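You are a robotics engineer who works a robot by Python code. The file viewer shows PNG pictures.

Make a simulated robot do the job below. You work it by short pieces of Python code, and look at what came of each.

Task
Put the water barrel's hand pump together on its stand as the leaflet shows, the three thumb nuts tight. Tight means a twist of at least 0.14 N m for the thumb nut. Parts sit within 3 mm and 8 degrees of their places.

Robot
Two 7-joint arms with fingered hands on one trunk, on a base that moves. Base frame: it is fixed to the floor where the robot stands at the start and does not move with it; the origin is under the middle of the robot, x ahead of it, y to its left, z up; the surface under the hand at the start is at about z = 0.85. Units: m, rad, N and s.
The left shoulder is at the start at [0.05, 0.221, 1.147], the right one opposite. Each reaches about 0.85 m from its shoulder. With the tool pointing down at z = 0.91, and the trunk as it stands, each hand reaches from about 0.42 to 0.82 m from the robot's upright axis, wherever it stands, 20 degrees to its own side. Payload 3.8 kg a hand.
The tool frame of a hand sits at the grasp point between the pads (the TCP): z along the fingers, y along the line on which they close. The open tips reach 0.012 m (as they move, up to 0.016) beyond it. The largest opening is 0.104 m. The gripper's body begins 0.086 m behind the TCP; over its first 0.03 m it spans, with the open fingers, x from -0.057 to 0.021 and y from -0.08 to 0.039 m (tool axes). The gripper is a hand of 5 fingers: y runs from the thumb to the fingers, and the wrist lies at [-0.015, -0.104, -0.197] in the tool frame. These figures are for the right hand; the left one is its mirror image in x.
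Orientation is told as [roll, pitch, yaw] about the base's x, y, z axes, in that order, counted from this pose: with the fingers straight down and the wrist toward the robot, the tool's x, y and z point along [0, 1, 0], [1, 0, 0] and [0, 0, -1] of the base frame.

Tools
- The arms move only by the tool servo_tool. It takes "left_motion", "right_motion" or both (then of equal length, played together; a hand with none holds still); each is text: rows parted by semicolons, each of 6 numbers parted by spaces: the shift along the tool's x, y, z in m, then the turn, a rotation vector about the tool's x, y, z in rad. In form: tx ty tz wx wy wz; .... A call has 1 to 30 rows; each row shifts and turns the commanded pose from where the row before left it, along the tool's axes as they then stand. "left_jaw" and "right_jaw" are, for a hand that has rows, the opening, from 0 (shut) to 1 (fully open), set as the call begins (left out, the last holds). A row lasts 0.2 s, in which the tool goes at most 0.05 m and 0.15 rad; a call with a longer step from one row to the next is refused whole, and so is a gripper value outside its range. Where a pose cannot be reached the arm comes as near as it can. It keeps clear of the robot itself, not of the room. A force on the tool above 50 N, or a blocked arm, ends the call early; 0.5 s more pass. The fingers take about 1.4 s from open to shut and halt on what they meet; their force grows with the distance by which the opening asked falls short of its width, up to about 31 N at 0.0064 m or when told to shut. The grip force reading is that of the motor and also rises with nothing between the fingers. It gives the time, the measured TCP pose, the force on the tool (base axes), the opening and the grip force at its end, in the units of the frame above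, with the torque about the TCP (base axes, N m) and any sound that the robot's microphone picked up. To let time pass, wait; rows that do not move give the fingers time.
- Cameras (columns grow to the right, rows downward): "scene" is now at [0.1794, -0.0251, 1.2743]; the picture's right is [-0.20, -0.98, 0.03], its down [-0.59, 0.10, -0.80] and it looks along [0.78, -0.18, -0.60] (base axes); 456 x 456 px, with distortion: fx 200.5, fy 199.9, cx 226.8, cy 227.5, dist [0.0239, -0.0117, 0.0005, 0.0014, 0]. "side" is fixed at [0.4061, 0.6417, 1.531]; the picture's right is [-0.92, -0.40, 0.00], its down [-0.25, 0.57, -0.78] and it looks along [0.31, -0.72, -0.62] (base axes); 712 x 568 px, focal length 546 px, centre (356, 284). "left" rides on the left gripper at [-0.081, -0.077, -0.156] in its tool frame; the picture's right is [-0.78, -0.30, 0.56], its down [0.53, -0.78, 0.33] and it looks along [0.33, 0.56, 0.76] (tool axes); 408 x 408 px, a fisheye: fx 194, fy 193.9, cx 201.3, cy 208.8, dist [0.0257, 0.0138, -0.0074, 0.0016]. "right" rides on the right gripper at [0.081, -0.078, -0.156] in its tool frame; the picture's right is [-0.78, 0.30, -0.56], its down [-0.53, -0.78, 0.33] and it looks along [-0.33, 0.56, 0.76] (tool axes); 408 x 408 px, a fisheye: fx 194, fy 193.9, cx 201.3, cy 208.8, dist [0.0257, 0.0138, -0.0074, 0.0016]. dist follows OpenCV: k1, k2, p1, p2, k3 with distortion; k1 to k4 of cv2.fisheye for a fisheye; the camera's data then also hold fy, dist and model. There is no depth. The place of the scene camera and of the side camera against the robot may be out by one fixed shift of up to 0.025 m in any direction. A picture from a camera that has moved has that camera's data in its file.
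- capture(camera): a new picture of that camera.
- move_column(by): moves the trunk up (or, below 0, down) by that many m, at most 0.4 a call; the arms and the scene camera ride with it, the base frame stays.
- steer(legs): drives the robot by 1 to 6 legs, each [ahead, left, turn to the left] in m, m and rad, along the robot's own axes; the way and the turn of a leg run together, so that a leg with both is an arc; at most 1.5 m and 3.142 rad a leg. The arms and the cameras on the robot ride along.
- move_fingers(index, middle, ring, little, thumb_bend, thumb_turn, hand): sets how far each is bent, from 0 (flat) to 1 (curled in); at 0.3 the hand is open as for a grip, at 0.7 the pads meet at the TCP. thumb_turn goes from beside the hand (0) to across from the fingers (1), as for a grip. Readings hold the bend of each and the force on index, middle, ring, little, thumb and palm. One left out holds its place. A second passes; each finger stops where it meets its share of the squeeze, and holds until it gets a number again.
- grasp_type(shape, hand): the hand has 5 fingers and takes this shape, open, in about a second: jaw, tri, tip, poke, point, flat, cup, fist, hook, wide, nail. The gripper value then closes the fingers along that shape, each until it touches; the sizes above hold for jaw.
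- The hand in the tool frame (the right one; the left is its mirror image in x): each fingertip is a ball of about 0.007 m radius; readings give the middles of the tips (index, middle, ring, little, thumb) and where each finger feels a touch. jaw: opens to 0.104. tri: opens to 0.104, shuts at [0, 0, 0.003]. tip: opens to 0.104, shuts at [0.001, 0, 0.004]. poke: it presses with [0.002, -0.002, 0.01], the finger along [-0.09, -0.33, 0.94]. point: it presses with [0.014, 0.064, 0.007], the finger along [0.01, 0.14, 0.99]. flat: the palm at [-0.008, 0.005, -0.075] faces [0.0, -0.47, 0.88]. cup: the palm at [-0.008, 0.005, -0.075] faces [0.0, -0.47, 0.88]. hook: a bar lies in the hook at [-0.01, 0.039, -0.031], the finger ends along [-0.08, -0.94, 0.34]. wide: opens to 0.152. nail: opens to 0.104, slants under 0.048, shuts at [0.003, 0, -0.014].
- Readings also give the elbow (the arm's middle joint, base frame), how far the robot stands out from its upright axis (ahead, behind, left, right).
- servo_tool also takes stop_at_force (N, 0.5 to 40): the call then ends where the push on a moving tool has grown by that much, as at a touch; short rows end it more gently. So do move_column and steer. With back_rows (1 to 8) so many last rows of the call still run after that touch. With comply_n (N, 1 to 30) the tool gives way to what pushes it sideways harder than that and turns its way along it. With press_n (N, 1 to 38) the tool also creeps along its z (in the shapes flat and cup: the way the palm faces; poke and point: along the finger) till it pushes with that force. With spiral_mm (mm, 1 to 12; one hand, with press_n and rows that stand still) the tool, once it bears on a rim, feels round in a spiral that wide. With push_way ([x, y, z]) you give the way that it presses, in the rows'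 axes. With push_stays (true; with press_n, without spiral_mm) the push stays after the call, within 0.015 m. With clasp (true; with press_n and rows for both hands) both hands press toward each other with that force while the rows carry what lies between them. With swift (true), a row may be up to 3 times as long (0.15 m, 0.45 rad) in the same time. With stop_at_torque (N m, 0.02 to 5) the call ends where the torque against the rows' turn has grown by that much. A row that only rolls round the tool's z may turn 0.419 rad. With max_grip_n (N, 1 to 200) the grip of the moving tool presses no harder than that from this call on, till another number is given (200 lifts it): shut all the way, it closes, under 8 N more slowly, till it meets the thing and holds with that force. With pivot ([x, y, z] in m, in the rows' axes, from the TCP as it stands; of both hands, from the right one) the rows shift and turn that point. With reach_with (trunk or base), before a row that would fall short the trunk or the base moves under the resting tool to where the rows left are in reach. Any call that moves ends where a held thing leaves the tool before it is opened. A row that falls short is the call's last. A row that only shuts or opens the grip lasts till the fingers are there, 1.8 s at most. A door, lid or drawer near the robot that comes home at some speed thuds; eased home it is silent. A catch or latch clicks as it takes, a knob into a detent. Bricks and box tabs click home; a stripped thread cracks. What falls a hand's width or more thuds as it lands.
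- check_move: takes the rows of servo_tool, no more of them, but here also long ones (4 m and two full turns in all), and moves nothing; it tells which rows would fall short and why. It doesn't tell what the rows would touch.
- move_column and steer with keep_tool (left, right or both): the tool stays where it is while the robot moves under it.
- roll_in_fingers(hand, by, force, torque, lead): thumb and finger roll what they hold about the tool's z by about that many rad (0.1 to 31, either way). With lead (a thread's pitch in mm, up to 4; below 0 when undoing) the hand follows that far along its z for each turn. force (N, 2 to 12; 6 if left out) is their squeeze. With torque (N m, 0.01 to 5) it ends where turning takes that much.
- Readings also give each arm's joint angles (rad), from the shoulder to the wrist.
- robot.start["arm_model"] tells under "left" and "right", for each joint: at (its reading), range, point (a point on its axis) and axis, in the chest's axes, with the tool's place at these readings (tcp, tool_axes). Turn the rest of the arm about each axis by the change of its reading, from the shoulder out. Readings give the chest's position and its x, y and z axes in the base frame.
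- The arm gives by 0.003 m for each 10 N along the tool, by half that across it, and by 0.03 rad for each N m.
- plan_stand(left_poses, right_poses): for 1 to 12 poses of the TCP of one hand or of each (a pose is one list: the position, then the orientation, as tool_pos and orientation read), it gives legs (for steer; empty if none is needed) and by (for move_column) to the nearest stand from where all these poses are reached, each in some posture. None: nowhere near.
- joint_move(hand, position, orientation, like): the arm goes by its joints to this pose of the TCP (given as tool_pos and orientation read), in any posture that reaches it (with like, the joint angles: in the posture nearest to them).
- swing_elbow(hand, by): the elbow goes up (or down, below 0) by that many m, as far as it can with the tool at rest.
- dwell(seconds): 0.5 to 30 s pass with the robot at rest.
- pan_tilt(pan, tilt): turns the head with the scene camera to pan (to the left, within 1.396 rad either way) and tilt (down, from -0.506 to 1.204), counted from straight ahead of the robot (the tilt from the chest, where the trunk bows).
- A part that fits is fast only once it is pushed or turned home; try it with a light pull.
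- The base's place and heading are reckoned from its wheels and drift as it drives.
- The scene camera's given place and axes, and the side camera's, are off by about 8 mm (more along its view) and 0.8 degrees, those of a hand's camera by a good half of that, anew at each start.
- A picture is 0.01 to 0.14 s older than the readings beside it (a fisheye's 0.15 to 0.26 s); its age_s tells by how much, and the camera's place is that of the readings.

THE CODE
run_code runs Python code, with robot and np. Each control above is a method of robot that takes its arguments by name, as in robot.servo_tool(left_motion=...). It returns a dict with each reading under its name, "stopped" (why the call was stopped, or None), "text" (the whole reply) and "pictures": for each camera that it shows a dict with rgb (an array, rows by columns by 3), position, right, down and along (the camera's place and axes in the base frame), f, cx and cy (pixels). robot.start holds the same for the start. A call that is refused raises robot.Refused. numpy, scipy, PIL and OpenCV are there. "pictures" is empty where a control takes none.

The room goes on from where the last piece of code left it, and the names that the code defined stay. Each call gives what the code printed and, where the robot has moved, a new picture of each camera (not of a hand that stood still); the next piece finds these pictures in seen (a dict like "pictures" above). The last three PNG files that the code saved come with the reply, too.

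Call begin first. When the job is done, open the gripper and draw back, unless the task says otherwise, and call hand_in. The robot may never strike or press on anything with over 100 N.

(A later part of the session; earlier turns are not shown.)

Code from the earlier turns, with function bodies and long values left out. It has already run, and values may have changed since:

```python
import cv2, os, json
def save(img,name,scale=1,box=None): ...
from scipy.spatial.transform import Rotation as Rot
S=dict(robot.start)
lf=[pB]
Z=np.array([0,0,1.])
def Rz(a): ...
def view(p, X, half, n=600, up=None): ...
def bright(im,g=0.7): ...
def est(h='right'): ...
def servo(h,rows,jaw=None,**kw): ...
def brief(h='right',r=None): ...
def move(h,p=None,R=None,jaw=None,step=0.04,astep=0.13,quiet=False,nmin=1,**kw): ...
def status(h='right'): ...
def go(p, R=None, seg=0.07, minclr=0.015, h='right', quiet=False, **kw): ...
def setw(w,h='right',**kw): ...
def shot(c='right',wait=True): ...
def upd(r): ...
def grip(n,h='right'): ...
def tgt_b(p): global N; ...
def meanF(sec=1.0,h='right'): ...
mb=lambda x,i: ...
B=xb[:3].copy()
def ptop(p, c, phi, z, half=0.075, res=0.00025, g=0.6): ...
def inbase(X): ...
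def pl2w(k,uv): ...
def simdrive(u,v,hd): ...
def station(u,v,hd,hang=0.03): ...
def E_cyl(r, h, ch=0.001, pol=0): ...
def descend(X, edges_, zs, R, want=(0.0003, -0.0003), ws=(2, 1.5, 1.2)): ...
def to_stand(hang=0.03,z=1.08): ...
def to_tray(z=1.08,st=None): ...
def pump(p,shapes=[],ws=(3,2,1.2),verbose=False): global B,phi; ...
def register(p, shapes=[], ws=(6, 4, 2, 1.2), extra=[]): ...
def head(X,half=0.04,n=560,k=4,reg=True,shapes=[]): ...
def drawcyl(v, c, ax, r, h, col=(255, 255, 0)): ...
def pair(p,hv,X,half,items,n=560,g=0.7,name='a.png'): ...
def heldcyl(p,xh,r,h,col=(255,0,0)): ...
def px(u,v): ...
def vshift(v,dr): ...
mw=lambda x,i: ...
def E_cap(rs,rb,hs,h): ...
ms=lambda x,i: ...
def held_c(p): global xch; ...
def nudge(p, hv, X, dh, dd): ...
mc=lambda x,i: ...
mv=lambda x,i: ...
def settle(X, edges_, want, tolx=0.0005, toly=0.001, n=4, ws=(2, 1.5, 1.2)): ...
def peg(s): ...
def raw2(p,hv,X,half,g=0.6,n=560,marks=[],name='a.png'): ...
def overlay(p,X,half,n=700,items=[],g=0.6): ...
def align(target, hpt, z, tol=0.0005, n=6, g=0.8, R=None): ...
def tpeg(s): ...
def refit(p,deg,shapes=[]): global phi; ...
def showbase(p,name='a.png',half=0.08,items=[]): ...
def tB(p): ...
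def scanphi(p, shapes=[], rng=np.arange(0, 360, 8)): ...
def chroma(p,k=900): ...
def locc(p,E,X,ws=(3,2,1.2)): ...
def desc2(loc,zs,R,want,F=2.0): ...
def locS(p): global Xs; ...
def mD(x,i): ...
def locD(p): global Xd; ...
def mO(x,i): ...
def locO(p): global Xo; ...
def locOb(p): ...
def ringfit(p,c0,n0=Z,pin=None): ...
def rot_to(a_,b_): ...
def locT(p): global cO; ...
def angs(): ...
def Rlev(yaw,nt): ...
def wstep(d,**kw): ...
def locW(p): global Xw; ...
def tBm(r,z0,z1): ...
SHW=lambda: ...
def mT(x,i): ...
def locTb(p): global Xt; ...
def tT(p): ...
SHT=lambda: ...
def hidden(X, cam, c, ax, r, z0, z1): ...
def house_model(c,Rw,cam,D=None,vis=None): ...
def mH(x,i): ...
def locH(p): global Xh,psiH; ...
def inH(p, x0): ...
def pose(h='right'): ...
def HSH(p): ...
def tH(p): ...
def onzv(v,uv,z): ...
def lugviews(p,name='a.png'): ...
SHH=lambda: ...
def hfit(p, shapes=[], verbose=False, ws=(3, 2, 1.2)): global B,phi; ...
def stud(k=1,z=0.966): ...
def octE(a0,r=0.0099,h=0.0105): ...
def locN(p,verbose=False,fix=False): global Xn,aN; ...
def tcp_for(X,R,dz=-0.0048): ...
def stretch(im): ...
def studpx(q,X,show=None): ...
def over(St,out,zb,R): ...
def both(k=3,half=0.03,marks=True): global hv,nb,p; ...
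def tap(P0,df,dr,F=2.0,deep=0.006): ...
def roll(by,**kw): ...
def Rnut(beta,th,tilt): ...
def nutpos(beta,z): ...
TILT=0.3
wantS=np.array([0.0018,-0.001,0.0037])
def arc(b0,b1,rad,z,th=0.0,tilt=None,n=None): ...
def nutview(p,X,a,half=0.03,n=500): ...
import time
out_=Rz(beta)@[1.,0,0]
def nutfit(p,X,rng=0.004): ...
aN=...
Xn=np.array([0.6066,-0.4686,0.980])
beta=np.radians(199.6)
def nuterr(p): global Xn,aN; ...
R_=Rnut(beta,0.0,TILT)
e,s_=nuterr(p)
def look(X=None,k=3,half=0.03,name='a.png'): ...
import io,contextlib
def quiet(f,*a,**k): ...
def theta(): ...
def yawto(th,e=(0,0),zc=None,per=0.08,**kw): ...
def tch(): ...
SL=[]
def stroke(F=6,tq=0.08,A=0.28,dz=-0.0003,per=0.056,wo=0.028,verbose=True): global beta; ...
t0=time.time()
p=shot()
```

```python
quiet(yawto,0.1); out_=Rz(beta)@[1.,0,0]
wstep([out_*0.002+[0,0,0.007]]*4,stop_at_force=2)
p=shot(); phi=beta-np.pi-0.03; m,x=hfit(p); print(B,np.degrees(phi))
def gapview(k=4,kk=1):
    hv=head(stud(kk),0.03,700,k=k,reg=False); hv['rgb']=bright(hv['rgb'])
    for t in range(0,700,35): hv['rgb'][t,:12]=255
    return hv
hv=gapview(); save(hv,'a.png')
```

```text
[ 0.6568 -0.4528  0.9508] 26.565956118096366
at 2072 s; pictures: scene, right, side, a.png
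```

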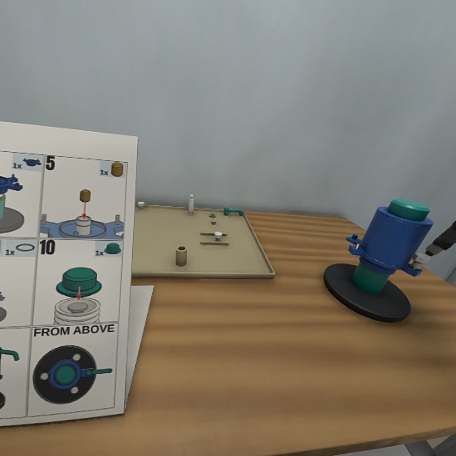

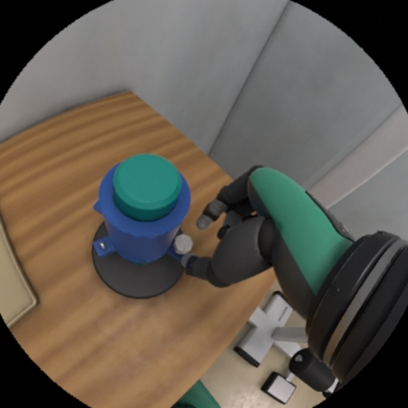

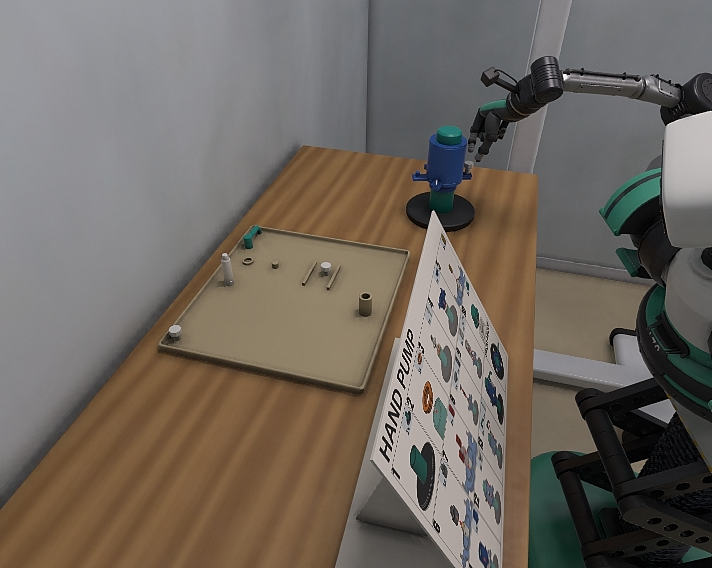

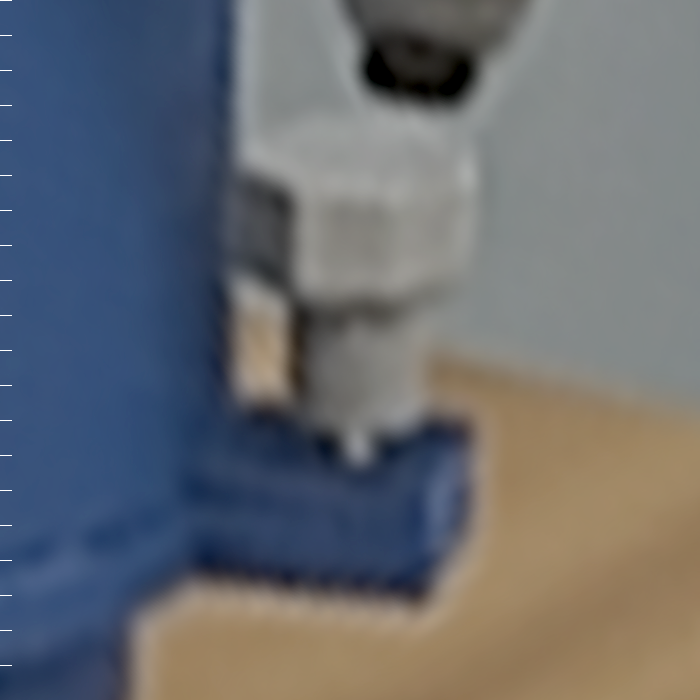

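```python
def tonut(th=0.0):
    # from above: bring the open tips beside the nut's head
    global beta
    for dz,o in((0.010,0.003),(0.003,0.001),(-0.0048,0.0)):
        p=shot(); e,s_=nuterr(p); beta=np.arctan2(*(Xn-B)[1::-1])%(2*np.pi); print('  nut',Xn,'s %.1f'%s_)
        if s_<3: raise RuntimeError('nut not seen')
        R_=Rnut(beta,th,TILT); r=move('right',Xn+[0,0,dz]+Rz(beta)@[o,0,0]-R_@wantS,R_,step=0.004,astep=0.08,quiet=True,stop_at_force=2)
        if r['stopped']: raise RuntimeError('touch')
def stroke(F=8,tq=0.08,A=0.31,per=0.08,wo=0.027,lead=0.00014,verbose=True):
    global beta
    zc=Xn[2]-0.0048
    if S['right_width']<0.024: quiet(setw,wo)
    r=quiet(yawto,A,zc=zc,per=0.13); f0=list(S['right_finger forces'])
    p=shot(); e,s_=nuterr(p); a0=aN
    if s_<3 or np.hypot(*e)>0.004: print('lost the nut',e,s_); return 'lost'
    beta=np.arctan2(*(Xn-B)[1::-1])%(2*np.pi)
    if np.hypot(*e)>0.0009: quiet(yawto,A,e=e*0.8,zc=zc)
    quiet(servo,'right',[np.zeros(6)],jaw=0,max_grip_n=F); t0=tch(); w0=S['right_width']; th0=theta(); g0=S['right_finger forces'][0]
    r=quiet(yawto,-A,zc=zc-lead,per=per,stop_at_torque=tq)
    if verbose: print('b %.1f e'%np.degrees(beta),np.round(e*1e3,1),'s %.1f a %.2f'%(s_,a0),'off',max(f0),'th %.2f->%.2f'%(th0,theta()),'F',S['right_force'],'Tz',S['right_torque'][2],'ff',g0,S['right_finger forces'][0],S['right_finger forces'][4],tch(),r.get('heard',''),'STOP' if r['stopped'] else '')
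    SL.append(th0-theta())
    if r.get('heard'): return 'heard'
    if not r['stopped']: Xn[2]-=lead
    return 'stop' if r['stopped'] else None
Xn[2]=0.9785; tonut()
t0=time.time()
for i in range(10):
    if stroke(): break
print(sum(SL),time.time()-t0,Xn)
```

```text
nut [ 0.611  -0.4776  0.9785] s 7.0
  nut [ 0.611  -0.4768  0.9785] s 6.4
  nut [ 0.6108 -0.4777  0.9785] s 6.1
b 209.6 e [ 0.9 -0.9] s 6.7 a 0.62 off 0.1 th 0.31->-0.31 F [-1.5, 0.0, 0.8] Tz 0.02 ff 7.6 7.5 8.1 [[1.5, 10.0, 3.7], [1.3, -10.1, 3.7]]  
b 211.5 e [ 1.9 -2. ] s 6.5 a 0.10 off 0.1 th 0.31->-0.31 F [-0.8, 0.5, -0.8] Tz 0.05 ff 7.3 7.3 8.0 [[0.7, 8.7, 3.3], [-0.2, -10.7, 3.9]]  
b 214.3 e [ 1.7 -1.8] s 6.9 a 0.33 off 0.1 th 0.31->-0.31 F [-3.5, -0.9, 1.1] Tz 0.02 ff 4.4 7.1 7.7 [[2.0, 9.6, 5.2], [0.8, -11.4, 4.3]]  
b 216.4 e [ 3. -1.] s 7.5 a 0.55 off 0.1 th 0.31->-0.31 F [-0.3, 0.9, 0.2] Tz 0.02 ff 4.0 6.3 7.4 [[2.0, 8.7, 4.0], [-0.1, -10.8, 2.8]]  
b 218.7 e [-0.3 -3.6] s 6.6 a 0.14 off 0.0 th 0.31->-0.31 F [-2.4, -0.7, 1.6] Tz 0.01 ff 3.0 6.3 7.0 [[2.1, 7.8, 3.7], [1.1, -11.9, 3.9]]  
b 220.4 e [ 2.5 -0.5] s 6.9 a 0.48 off 0.1 th 0.31->-0.31 F [-2.6, -0.5, 0.8] Tz 0.0 ff 6.7 7.4 8.1 [[1.7, 8.1, 4.9], [1.8, -10.6, 4.4]]  
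b 221.7 e [ 1.7 -1.1] s 7.3 a 0.70 off 0.1 th 0.31->-0.31 F [-4.3, -0.4, 0.4] Tz 0.03 ff 3.5 7.4 8.6 [[1.0, 8.1, 4.4], [1.5, -11.5, 4.8]]  
b 224.2 e [ 0.8 -0.5] s 7.1 a 0.20 off 0.1 th 0.31->-0.31 F [-0.4, 0.0, 0.9] Tz 0.02 ff 5.0 7.1 7.8 [[2.5, 8.7, 3.8], [-0.4, -11.9, 2.8]]  
b 223.6 e [ 0.1 -0.2] s 7.0 a 0.45 off 0.1 th 0.32->-0.31 F [-0.6, 0.1, 0.6] Tz 0.04 ff 3.8 6.9 7.9 [[1.5, 8.1, 3.9], [0.0, -11.8, 2.6]]  
b 223.1 e [ 0.4 -0.2] s 7.6 a 0.62 off 0.1 th 0.32->-0.31 F [-1.4, 1.4, 0.6] Tz 0.02 ff 6.7 6.0 7.5 [[2.5, 8.4, 3.7], [0.5, -11.0, 3.4]]  
11.780017125568682 443.957293510437 [ 0.6198 -0.4875  0.9771]
at 2151 s; pictures: scene, right, side
```

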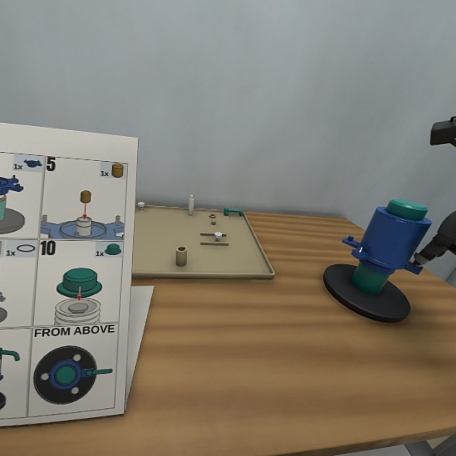

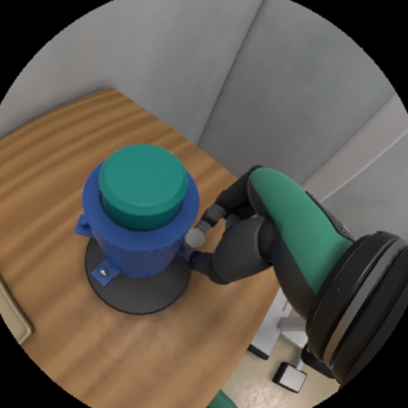

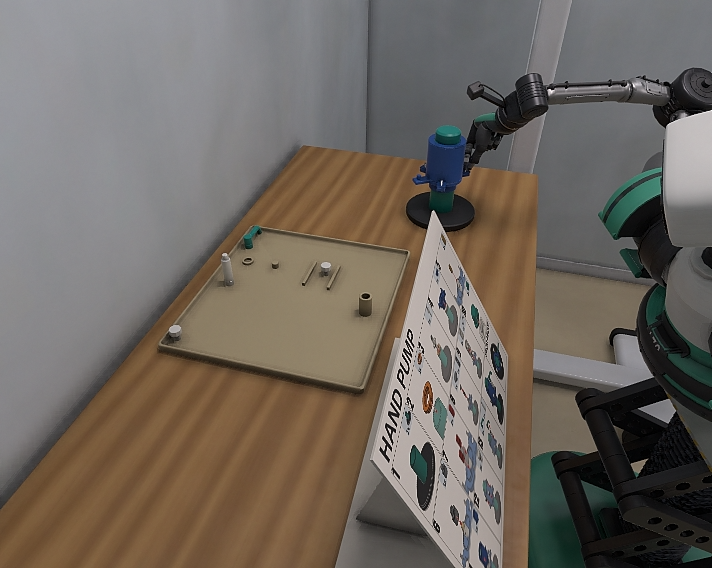

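```python
t0=time.time()
for i in range(11):
    res=stroke()
    if res: break
print(res,sum(SL),time.time()-t0,Xn)
look()
```

```text
b 224.7 e [ 1.9 -1.4] s 6.9 a 0.22 off 0.1 th 0.31->-0.31 F [-3.0, -0.6, -0.2] Tz 0.05 ff 2.8 6.3 7.6 [[2.2, 6.7, 4.2], [1.9, -12.8, 4.1]]  
b 225.0 e [1.1 0.4] s 7.1 a 0.45 off 0.1 th 0.31->-0.31 F [-3.2, -2.7, 1.6] Tz 0.05 ff 6.9 7.0 7.9 [[1.9, 7.8, 4.3], [1.6, -11.3, 2.7]]  
b 226.6 e [ 0.4 -1.1] s 7.0 a 0.66 off 0.0 th 0.31->-0.31 F [-2.7, -1.0, 1.1] Tz 0.05 ff 4.1 7.5 9.1 [[1.9, 8.0, 4.1], [1.0, -11.9, 3.6]]  
b 226.4 e [2.1 0.4] s 7.0 a 0.27 off 0.1 th 0.31->-0.32 F [-1.8, -0.4, -0.4] Tz 0.01 ff 4.0 7.5 8.6 [[1.2, 8.3, 5.3], [-0.3, -11.7, 3.2]]  
b 227.8 e [-0.1 -0.6] s 7.0 a 0.47 off 0.1 th 0.29->-0.32 F [-3.3, -1.3, 1.4] Tz 0.04 ff 7.9 8.3 9.6 [[1.0, 9.3, 4.8], [0.0, -12.2, 4.2]]  
b 228.7 e [ 0.5 -1.7] s 7.0 a 0.69 off 0.0 th 0.31->-0.31 F [-1.2, 0.2, -0.7] Tz 0.02 ff 3.1 6.2 6.9 [[1.4, 8.6, 3.7], [1.5, -11.4, 3.2]]  
b 231.7 e [ 2.5 -1.7] s 7.0 a 0.26 off 0.1 th 0.31->-0.31 F [-0.9, 0.0, 0.4] Tz 0.06 ff 6.4 6.6 7.4 [[2.6, 8.7, 4.5], [1.0, -11.3, 2.8]]  
b 234.2 e [ 1.2 -1.2] s 7.1 a 0.56 off 0.0 th 0.31->-0.31 F [-0.1, -0.1, 0.3] Tz 0.03 ff 4.3 6.4 7.3 [[0.9, 9.1, 4.2], [1.3, -12.0, 2.8]]  
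b 234.5 e [ 2.  -0.9] s 6.9 a 0.75 off 0.1 th 0.31->-0.31 F [-1.5, -0.7, 0.4] Tz -0.03 ff 7.7 3.5 4.3 [[1.0, 9.6, 4.0], [1.5, -9.5, 3.8]]  
lost the nut [ 0.0045 -0.0023] 6.85276715604176
lost 17.327425609960063 392.1965310573578 [ 0.6296 -0.4972  0.9758]
at 2227 s; pictures: scene, right, side, a.png
```

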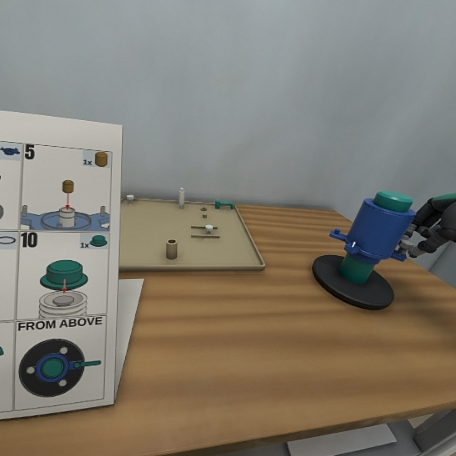

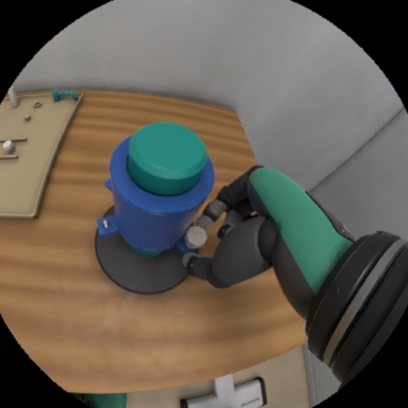

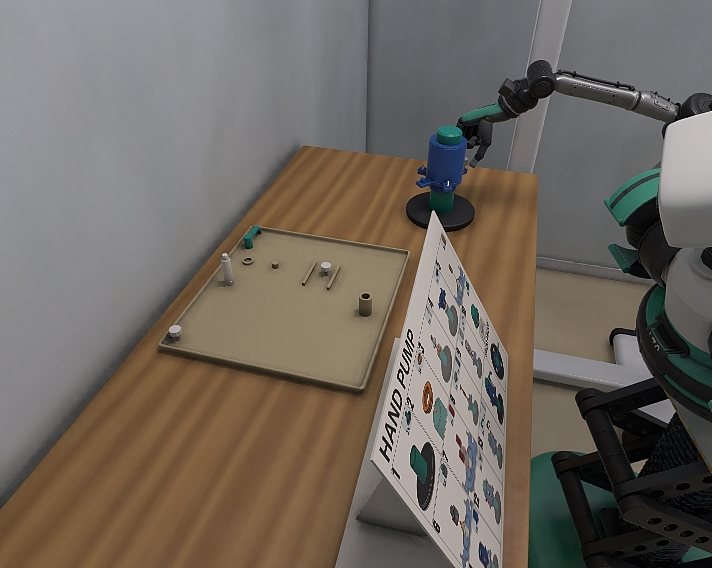

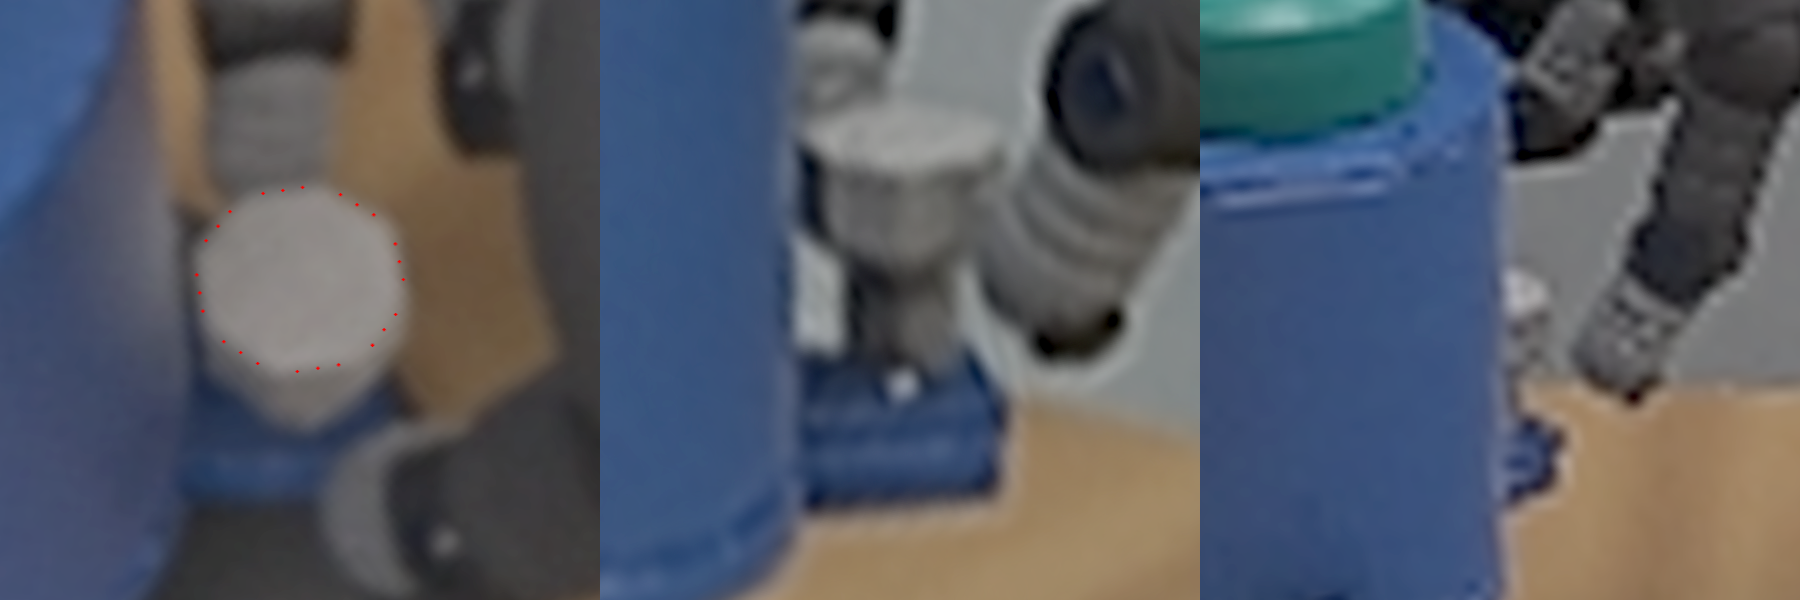

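```python
beta=np.arctan2(*(Xn-B)[1::-1])%(2*np.pi)
p=shot(); e,s_=nuterr(p); print(e,s_); quiet(yawto,0.2,e=e,zc=0.974)
p=shot(); e,s_=nuterr(p); print(e,s_); quiet(yawto,0.2,e=e,zc=0.974)
hv0=head(Xn-[0,0,0.012],0.03,600,k=3,reg=False)
grip(7); meanF(1)
hv1=head(Xn-[0,0,0.012],0.03,600,k=3,reg=False)
r=wstep([[0,0,0.0007]]*5,stop_at_force=1.5); meanF(1); brief()
hv2=head(Xn-[0,0,0.012],0.03,600,k=3,reg=False)
save(bright(np.hstack([h_['rgb'] for h_ in(hv0,hv1,hv2)])),'a.png')
```

```text
[ 0.0044 -0.0023] 6.673738465593902
[-0.0005  0.    ] 7.013081836068554
grip w 0.0159 [3.0, 0.2, 0.0, 0.0, 3.0, 0.0] F [-0.3, -1.3, 0.1] touch [[0.0016, 0.0072, 0.0043], None, None, None, [0.0016, -0.0128, 0.0036]] tips [[0.0014, 0.012, 0.0041], [-0.0076, -0.0036, -0.0533], [0.0001, -0.0192, 0.0032]]
meanF [-0.1, -0.28, 0.1] T [0.01, 0.01, -0.01] pos [0.6301, -0.5008, 0.9771]
meanF [0.16, 0.4, -0.57] T [-0.01, 0.02, -0.02] pos [0.6311, -0.5004, 0.9802]
right t=2244 pos [ 0.6298 -0.5004  0.9804] ori [ 0.299  0.001 -0.35 ] F [0.0, -0.2, -0.7] T [-0.01, 0.02, -0.02] w 0.0152 grip 6.6 ff [6.2, 0.1, 0.1, 0.1, 5.9, 0.0]
at 2248 s; pictures: scene, right, side, a.png
```

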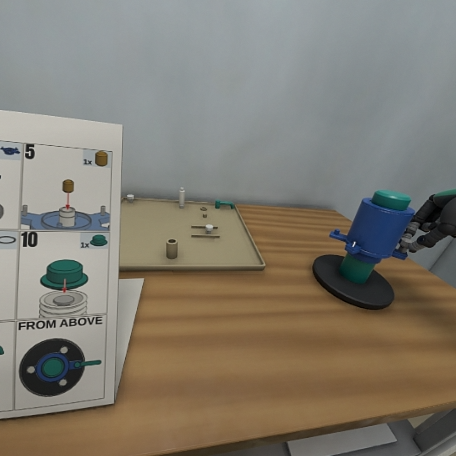

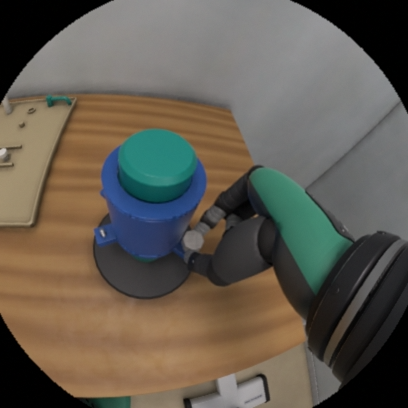

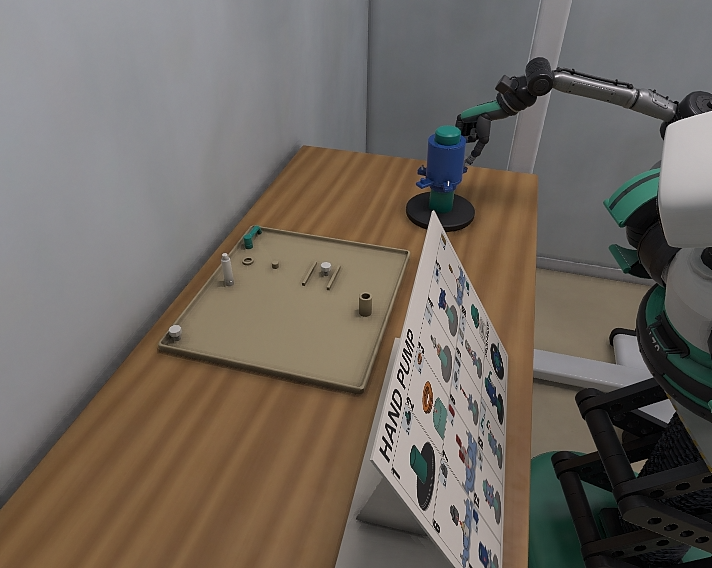

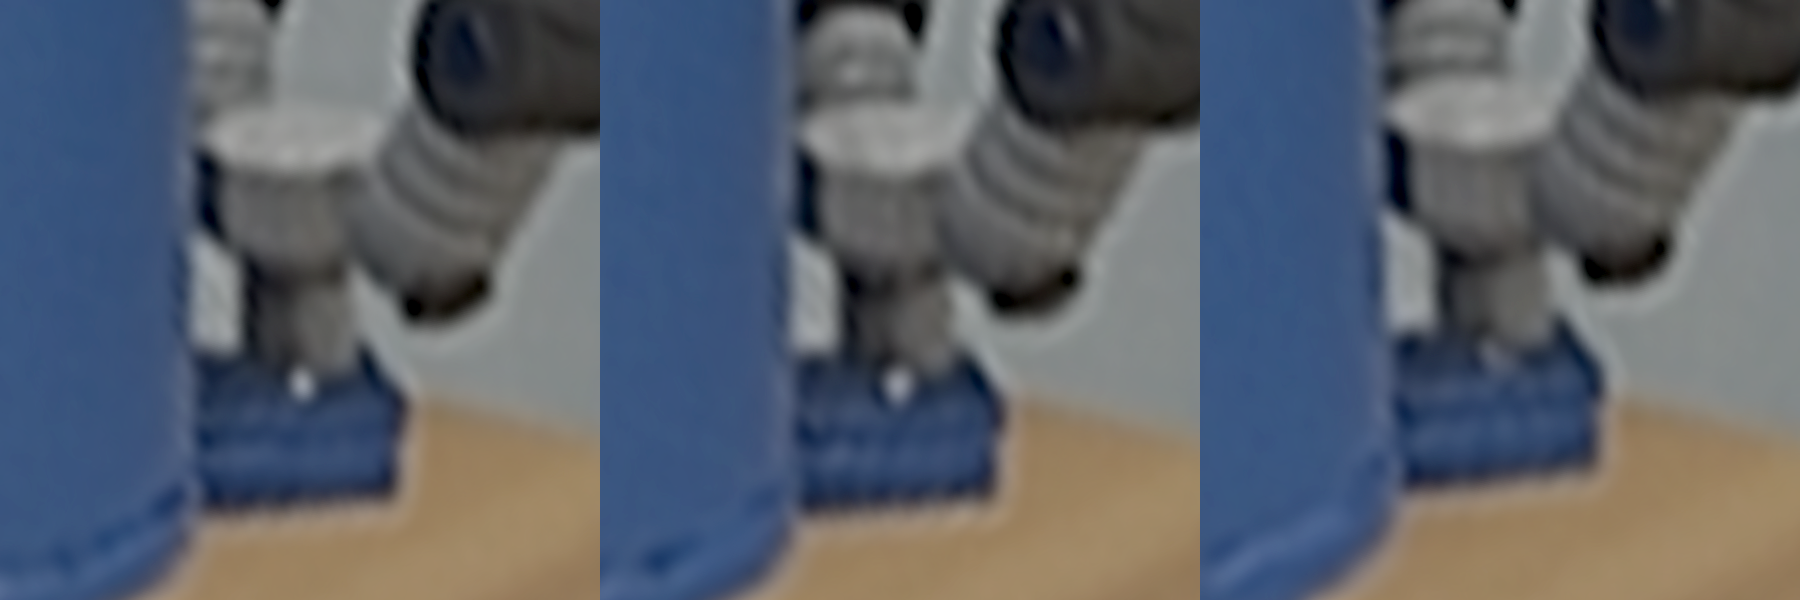

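```python
r=wstep([[0,0,-0.0007]]*6,stop_at_force=1.5); meanF(1); setw(0.028); brief()
import os; print([(f,os.path.getsize(f)) for f in os.listdir('.')], os.getcwd())
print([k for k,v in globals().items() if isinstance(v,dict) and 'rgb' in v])
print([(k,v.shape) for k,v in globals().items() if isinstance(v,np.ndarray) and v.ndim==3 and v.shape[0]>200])
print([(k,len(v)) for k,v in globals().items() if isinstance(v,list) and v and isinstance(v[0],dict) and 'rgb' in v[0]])
```

```text
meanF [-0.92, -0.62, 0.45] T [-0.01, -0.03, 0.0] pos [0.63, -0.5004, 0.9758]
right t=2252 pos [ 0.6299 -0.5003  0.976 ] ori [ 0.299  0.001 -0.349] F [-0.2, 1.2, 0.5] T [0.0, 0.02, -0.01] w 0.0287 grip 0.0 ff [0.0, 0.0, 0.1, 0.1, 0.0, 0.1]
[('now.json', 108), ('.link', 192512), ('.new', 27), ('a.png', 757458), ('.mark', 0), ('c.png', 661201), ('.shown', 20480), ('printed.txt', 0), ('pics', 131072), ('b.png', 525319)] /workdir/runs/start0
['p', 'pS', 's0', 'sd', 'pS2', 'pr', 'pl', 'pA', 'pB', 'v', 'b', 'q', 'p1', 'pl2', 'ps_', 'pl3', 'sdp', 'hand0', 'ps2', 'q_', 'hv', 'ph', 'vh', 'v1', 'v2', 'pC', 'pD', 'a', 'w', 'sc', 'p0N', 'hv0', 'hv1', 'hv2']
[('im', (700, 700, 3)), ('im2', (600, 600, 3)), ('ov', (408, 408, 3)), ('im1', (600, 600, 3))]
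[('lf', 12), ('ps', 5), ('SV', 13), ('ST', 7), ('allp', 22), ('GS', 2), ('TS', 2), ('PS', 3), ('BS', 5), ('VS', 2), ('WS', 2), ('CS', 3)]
at 2252 s; pictures: scene, right, side
```

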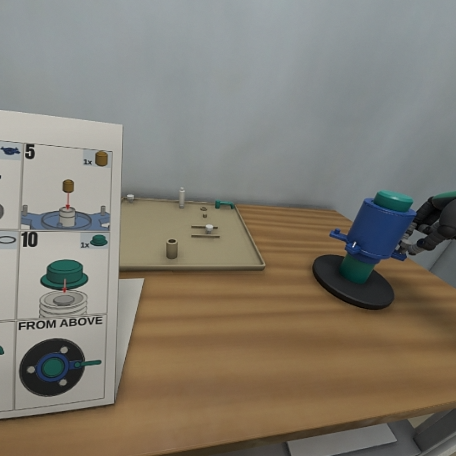

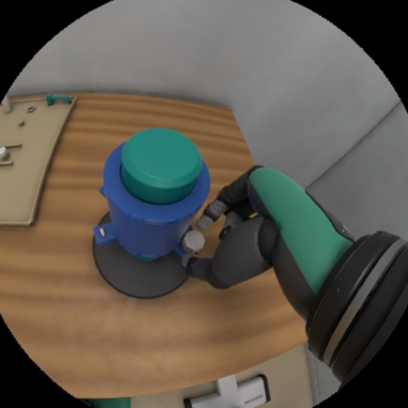

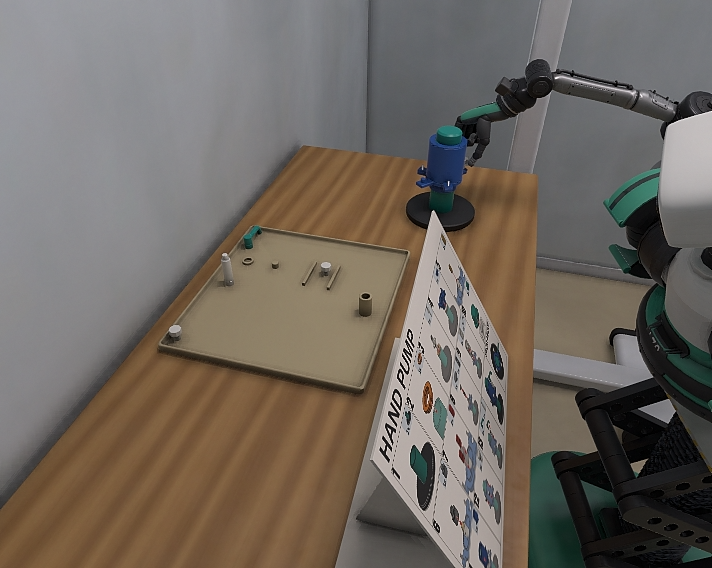

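```python
print([q['rgb'].shape for q in lf]); 
ims=[cv2.resize(q['rgb'],(456,456)) for q in lf]
save(np.vstack([np.hstack(ims[i:i+4]) for i in (0,4,8)]),'a.png')
```

```text
[(456, 456, 3), (456, 456, 3), (456, 456, 3), (456, 456, 3), (456, 456, 3), (456, 456, 3), (456, 456, 3), (456, 456, 3), (456, 456, 3), (456, 456, 3), (456, 456, 3), (456, 456, 3)]
at 2252 s; pictures: a.png
```

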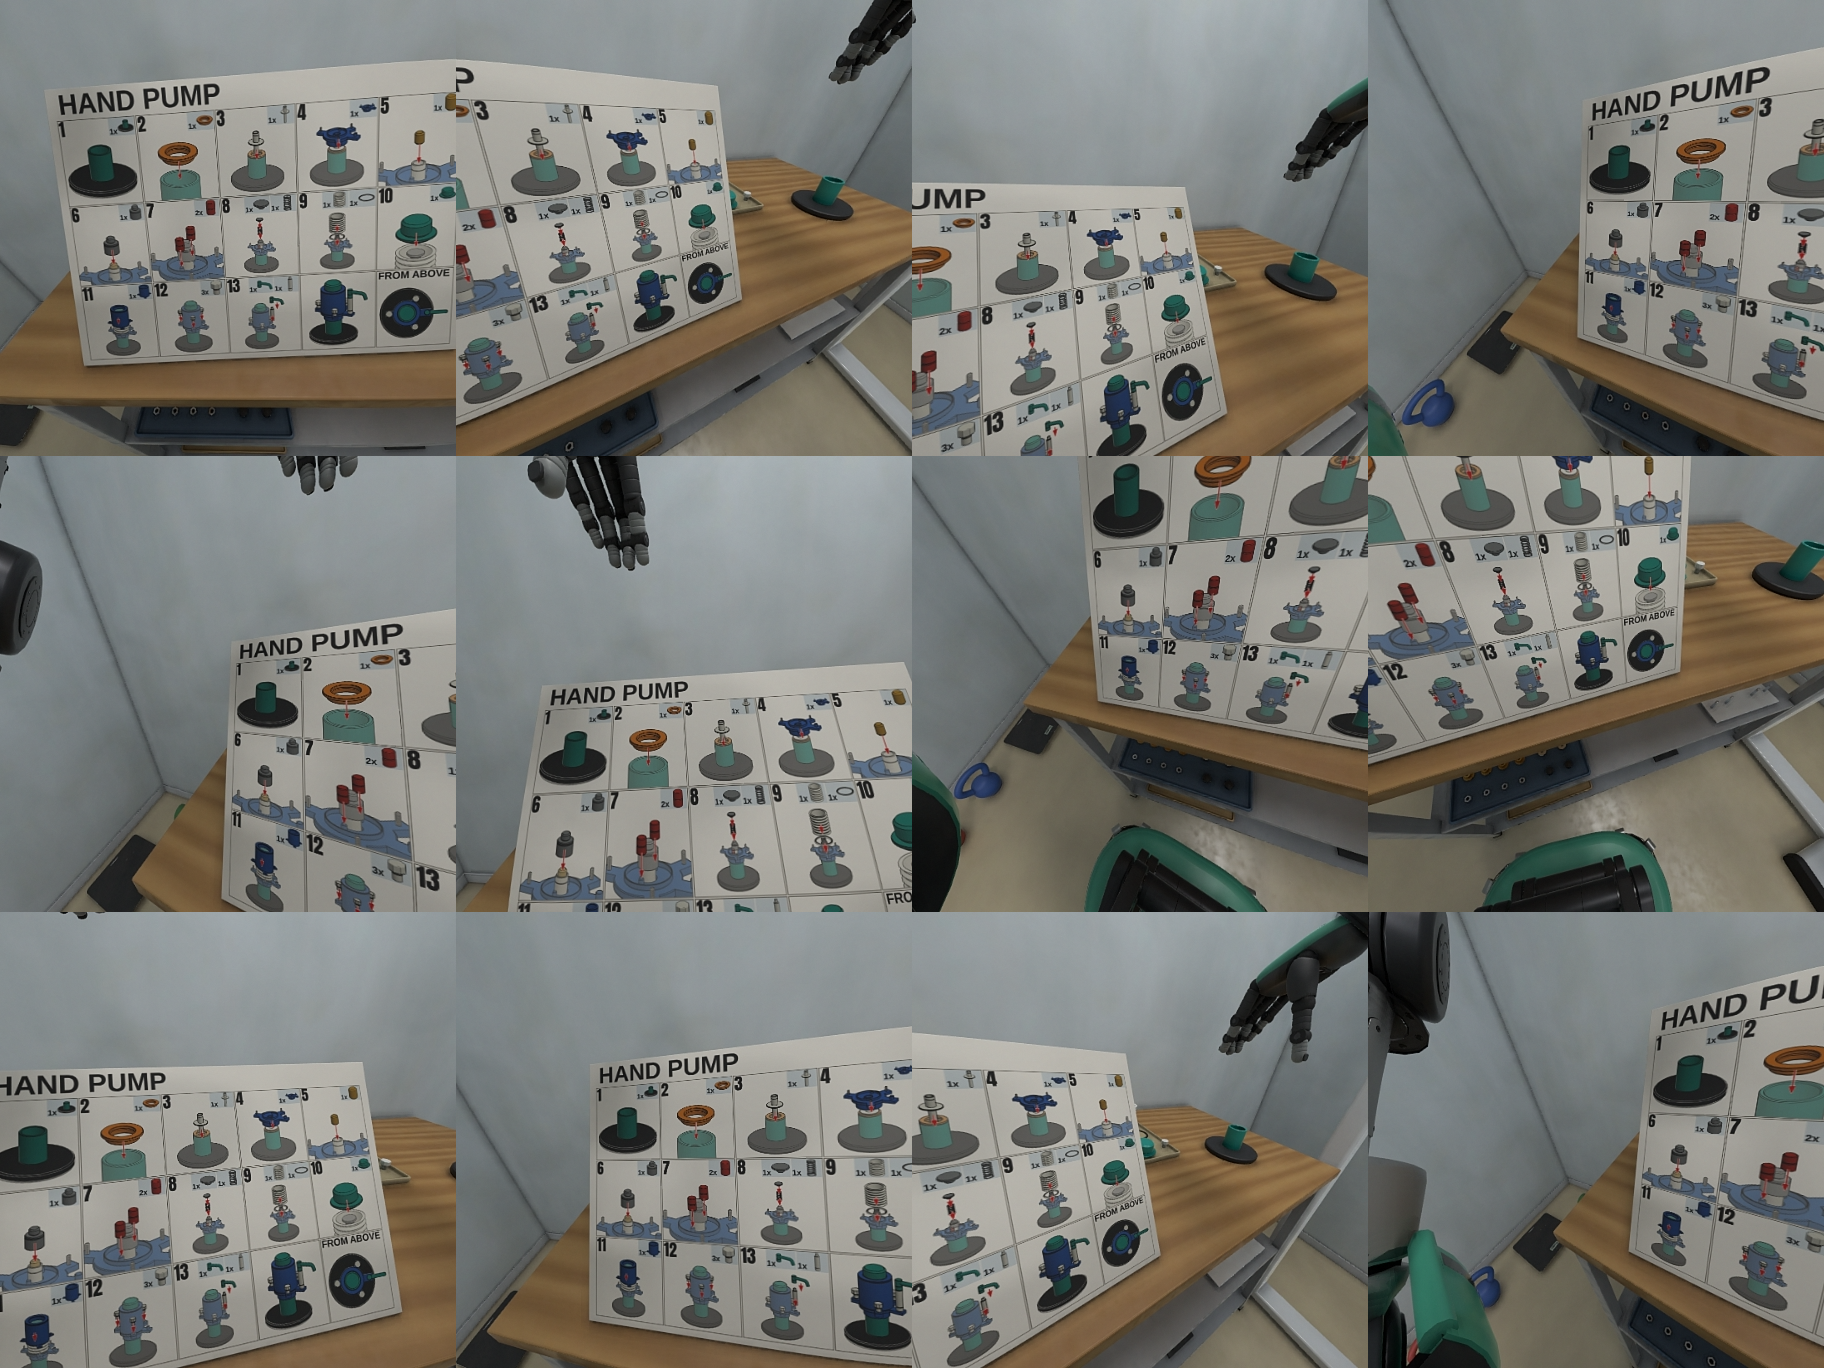

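```python
def crop(i,x0,y0,x1,y1,n=600): 
    im=lf[i]['rgb'][y0:y1,x0:x1]; return cv2.resize(im,(int(n*(x1-x0)/(y1-y0)),n),interpolation=cv2.INTER_CUBIC)
save(np.hstack([crop(3,270,265,380,355),crop(7,10,185,120,285),crop(9,385,330,456,440),crop(1,0,295,80,410)]),'a.png')
```

```text
at 2252 s; pictures: none, as the robot has not moved
```

View /workdir/runs/start0/a.png

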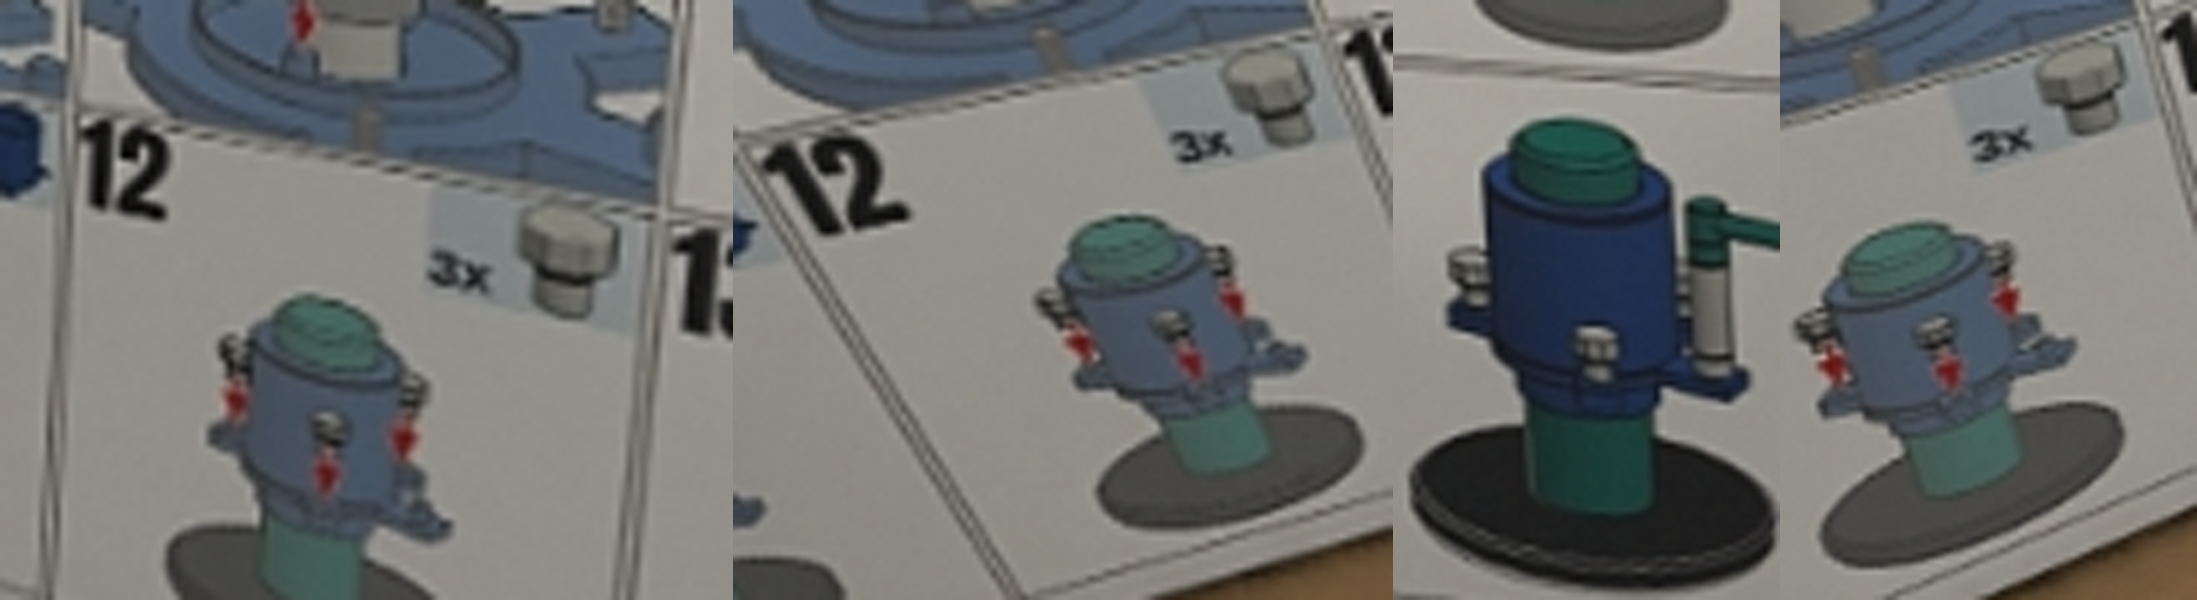

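```python
GV=[]
def sideview(back=True):
    global beta
    p=shot(); nuterr(p); beta=np.arctan2(*(Xn-B)[1::-1])%(2*np.pi); o=Rz(beta)@[1.,0,0]; R_=Rnut(beta,0.0,TILT)
    quiet(yawto,0.0,per=0.12)
    r=quiet(wstep,[o*0.005]*5,stop_at_force=2)
    go(Xn+o*0.09+[0,0,-0.01],R_,quiet=True); go(Xn+o*0.11+[0,0,-0.085],R_,quiet=True); status()
    ims=[]
    for j in range(3):
        if j: quiet(servo,'right',[[0,0,0,0.004*(-1)**j,0.003,0.003*j]])
        q=shot(); v=view(q,Xn-[0,0,0.016],0.025,750)
        if j==0: g0=cv2.cvtColor(v['rgb'],cv2.COLOR_RGB2GRAY).astype(np.float32); ims.append(v['rgb'].astype(np.float32)); v0=v; continue
        Wm=np.eye(2,3,dtype=np.float32); cc,Wm=cv2.findTransformECC(g0,cv2.cvtColor(v['rgb'],cv2.COLOR_RGB2GRAY).astype(np.float32),Wm,cv2.MOTION_TRANSLATION,(3,50,1e-5),None,15)
        ims.append(cv2.warpAffine(v['rgb'].astype(np.float32),Wm,(750,750),flags=cv2.INTER_CUBIC+cv2.WARP_INVERSE_MAP,borderMode=cv2.BORDER_REPLICATE))
    o_=np.mean(ims,0); o_=o_+0.8*(o_-cv2.GaussianBlur(o_,(0,0),10)); v0['rgb']=bright(np.clip(o_,0,255).astype(np.uint8)); GV.append(v0); print('elev',np.degrees(np.arcsin(-v0['along'][2])))
    save(np.hstack([g['rgb'] for g in GV[-3:]]),'a.png')
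def sideback():
    o=Rz(beta)@[1.,0,0]; R_=Rnut(beta,0.0,TILT)
    go(Xn+o*0.09+[0,0,0.0],R_,quiet=True); go(Xn+o*0.02+[0,0,0.025],R_,quiet=True); tonut()
Xn[2]=0.979
sideview()
```

```text
right q [1.831, 2.513, -1.332, 2.196, 1.504, -1.044, 0.827] elbow uv [ 0.027 -0.61 ] z 1.03 clr ('core', 17, 0.086) chest z 1.0228
elev 41.854438056151835
at 2260 s; pictures: scene, right, side, a.png
```

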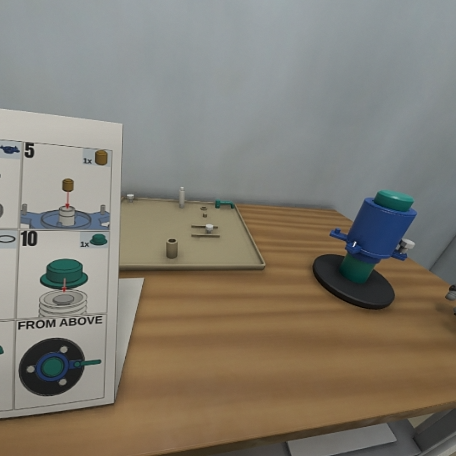

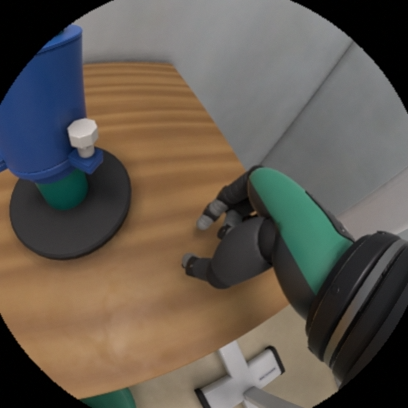

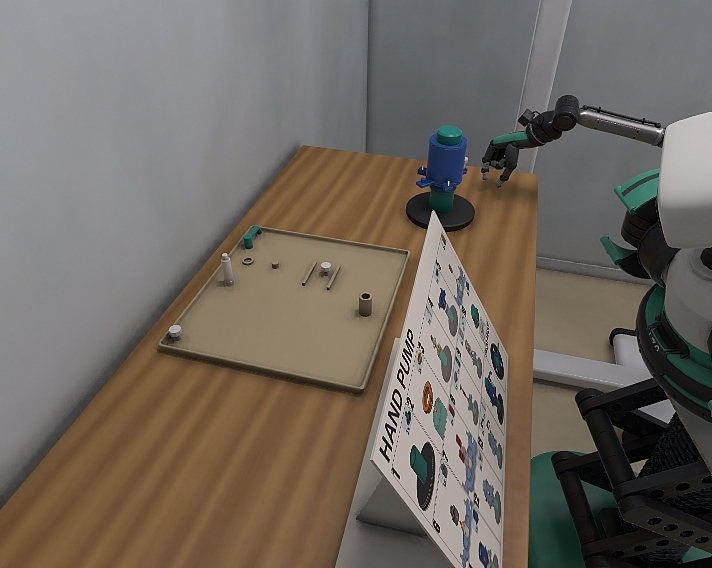

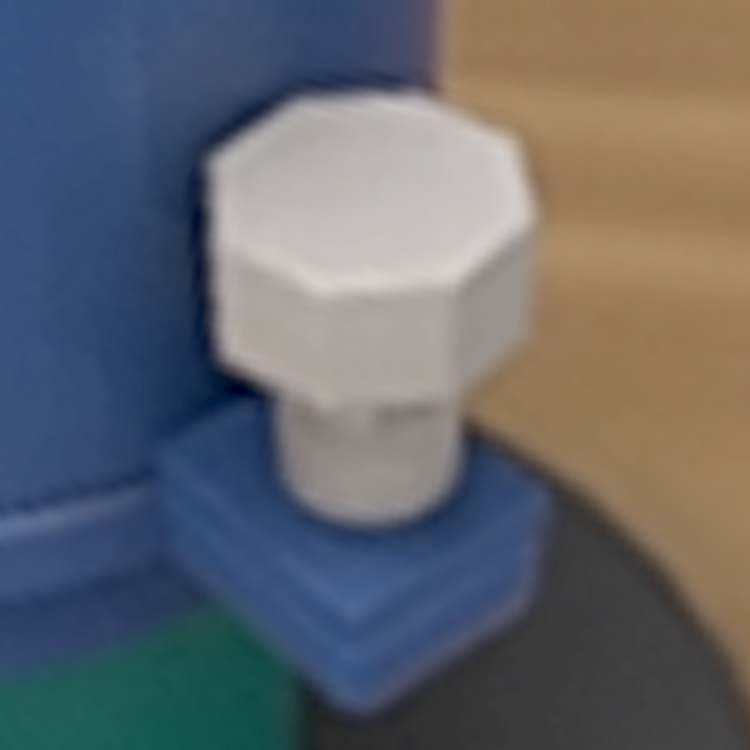

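```python
def stroke(F=8,tq=0.08,A=0.31,per=0.08,wo=0.028,lead=0.00005,press=None,verbose=True):
    global beta
    zc=Xn[2]-0.0048
    if S['right_width']<0.024: quiet(setw,wo)
    r=quiet(yawto,A,zc=zc,per=0.13); f0=list(S['right_finger forces'])
    p=shot(); e,s_=nuterr(p); a0=aN
    if s_<3 or np.hypot(*e)>0.007: print('lost the nut',e,s_); return 'lost'
    beta=np.arctan2(*(Xn-B)[1::-1])%(2*np.pi)
    if np.hypot(*e)>0.0009: quiet(yawto,A,e=e*0.85,zc=zc)
    quiet(servo,'right',[np.zeros(6)],jaw=0,max_grip_n=F); t0=tch(); w0=S['right_width']; th0=theta(); g0=S['right_finger forces'][0]
    if press:
        dn=(est()[1].T@(-Z)).round(4).tolist(); r=quiet(yawto,-A,per=per,stop_at_torque=tq,press_n=press,push_way=dn)
    else: r=quiet(yawto,-A,zc=zc-lead,per=per,stop_at_torque=tq)
    if verbose: print('b %.1f e'%np.degrees(beta),np.round(e*1e3,1),'s %.1f a %.2f'%(s_,a0),'off',max(f0),'th %.2f->%.2f'%(th0,theta()),'z %.4f'%S['right_tool_pos'][2],'F',S['right_force'],'Tz',S['right_torque'][2],'ff',g0,S['right_finger forces'][0],S['right_finger forces'][4],tch(),r.get('heard',''),r['stopped'] or '')
    SL.append(th0-theta())
    if r.get('heard'): return 'heard'
    if not r['stopped']: Xn[2]-=lead
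    return 'stop' if r['stopped'] else None
sideback(); n0=len(SL)
for i in range(8):
    res=stroke(press=3)
    if res: break
print(res,sum(SL[n0:]))
if not res:
    quiet(setw,0.03); sideview()
```

```text
nut [ 0.628  -0.4964  0.979 ] s 7.5
  nut [ 0.628  -0.4961  0.979 ] s 6.6
  nut [ 0.628  -0.4963  0.979 ] s 6.2
b 237.4 e [-0.2 -0.1] s 6.9 a 0.38 off 0.0 th 0.29->-0.31 z 0.9755 F [-0.8, -0.3, 3.5] Tz 0.03 ff 8.0 8.8 9.1 [[1.6, 9.2, 4.8], [1.5, -11.6, 3.0]]  
b 237.9 e [-0.  -0.6] s 7.2 a 0.68 off 0.1 th 0.30->-0.31 z 0.9743 F [-0.9, -0.7, 2.8] Tz 0.07 ff 6.9 8.1 8.4 [[1.2, 7.6, 3.9], [0.9, -12.0, 2.3]]  
b 238.5 e [ 0.1 -0.7] s 7.0 a 0.03 off 0.1 th 0.30->-0.31 z 0.9749 F [-1.9, -1.4, 2.0] Tz 0.02 ff 7.5 7.9 8.0 [[1.3, 8.5, 4.5], [0.7, -11.3, 3.2]]  
b 237.8 e [-0.4 -0.1] s 7.3 a 0.21 off 0.1 th 0.33->-0.31 z 0.9746 F [-1.3, -0.8, 2.3] Tz 0.01 ff 3.9 7.2 8.0 [[0.5, 9.7, 3.9], [1.0, -10.2, 4.3]]  
b 240.8 e [ 0.8 -1.4] s 7.1 a 0.44 off 0.1 th 0.31->-0.31 z 0.9739 F [-1.1, -0.2, 2.9] Tz 0.01 ff 6.0 7.0 8.4 [[2.6, 9.6, 4.2], [0.9, -10.1, 3.9]]  
b 243.4 e [ 2.5 -0.3] s 6.8 a 0.71 off 0.1 th 0.31->-0.31 z 0.9759 F [-2.0, -0.9, 2.8] Tz 0.02 ff 6.5 6.9 7.9 [[1.2, 9.1, 4.0], [0.6, -10.1, 2.7]]  
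b 245.0 e [2.5 0.8] s 7.2 a 0.16 off 0.0 th 0.31->-0.31 z 0.9744 F [-0.3, -1.2, 3.6] Tz 0.01 ff 5.6 8.0 8.2 [[1.6, 9.4, 4.0], [0.4, -11.0, 3.2]]  
b 244.2 e [0.7 0.8] s 7.1 a 0.37 off 0.1 th 0.31->-0.31 z 0.9735 F [-1.1, -0.6, 2.5] Tz 0.04 ff 7.0 6.9 7.5 [[1.6, 9.6, 3.8], [0.4, -11.8, 3.1]]  
None 4.951967032105309
right q [1.742, 2.487, -1.319, 2.107, 1.628, -0.955, 0.67] elbow uv [ 0.037 -0.613] z 1.047 clr ('pole', 18, 0.079) chest z 1.0204
elev 41.32317118783793
at 2333 s; pictures: scene, right, side, a.png
```

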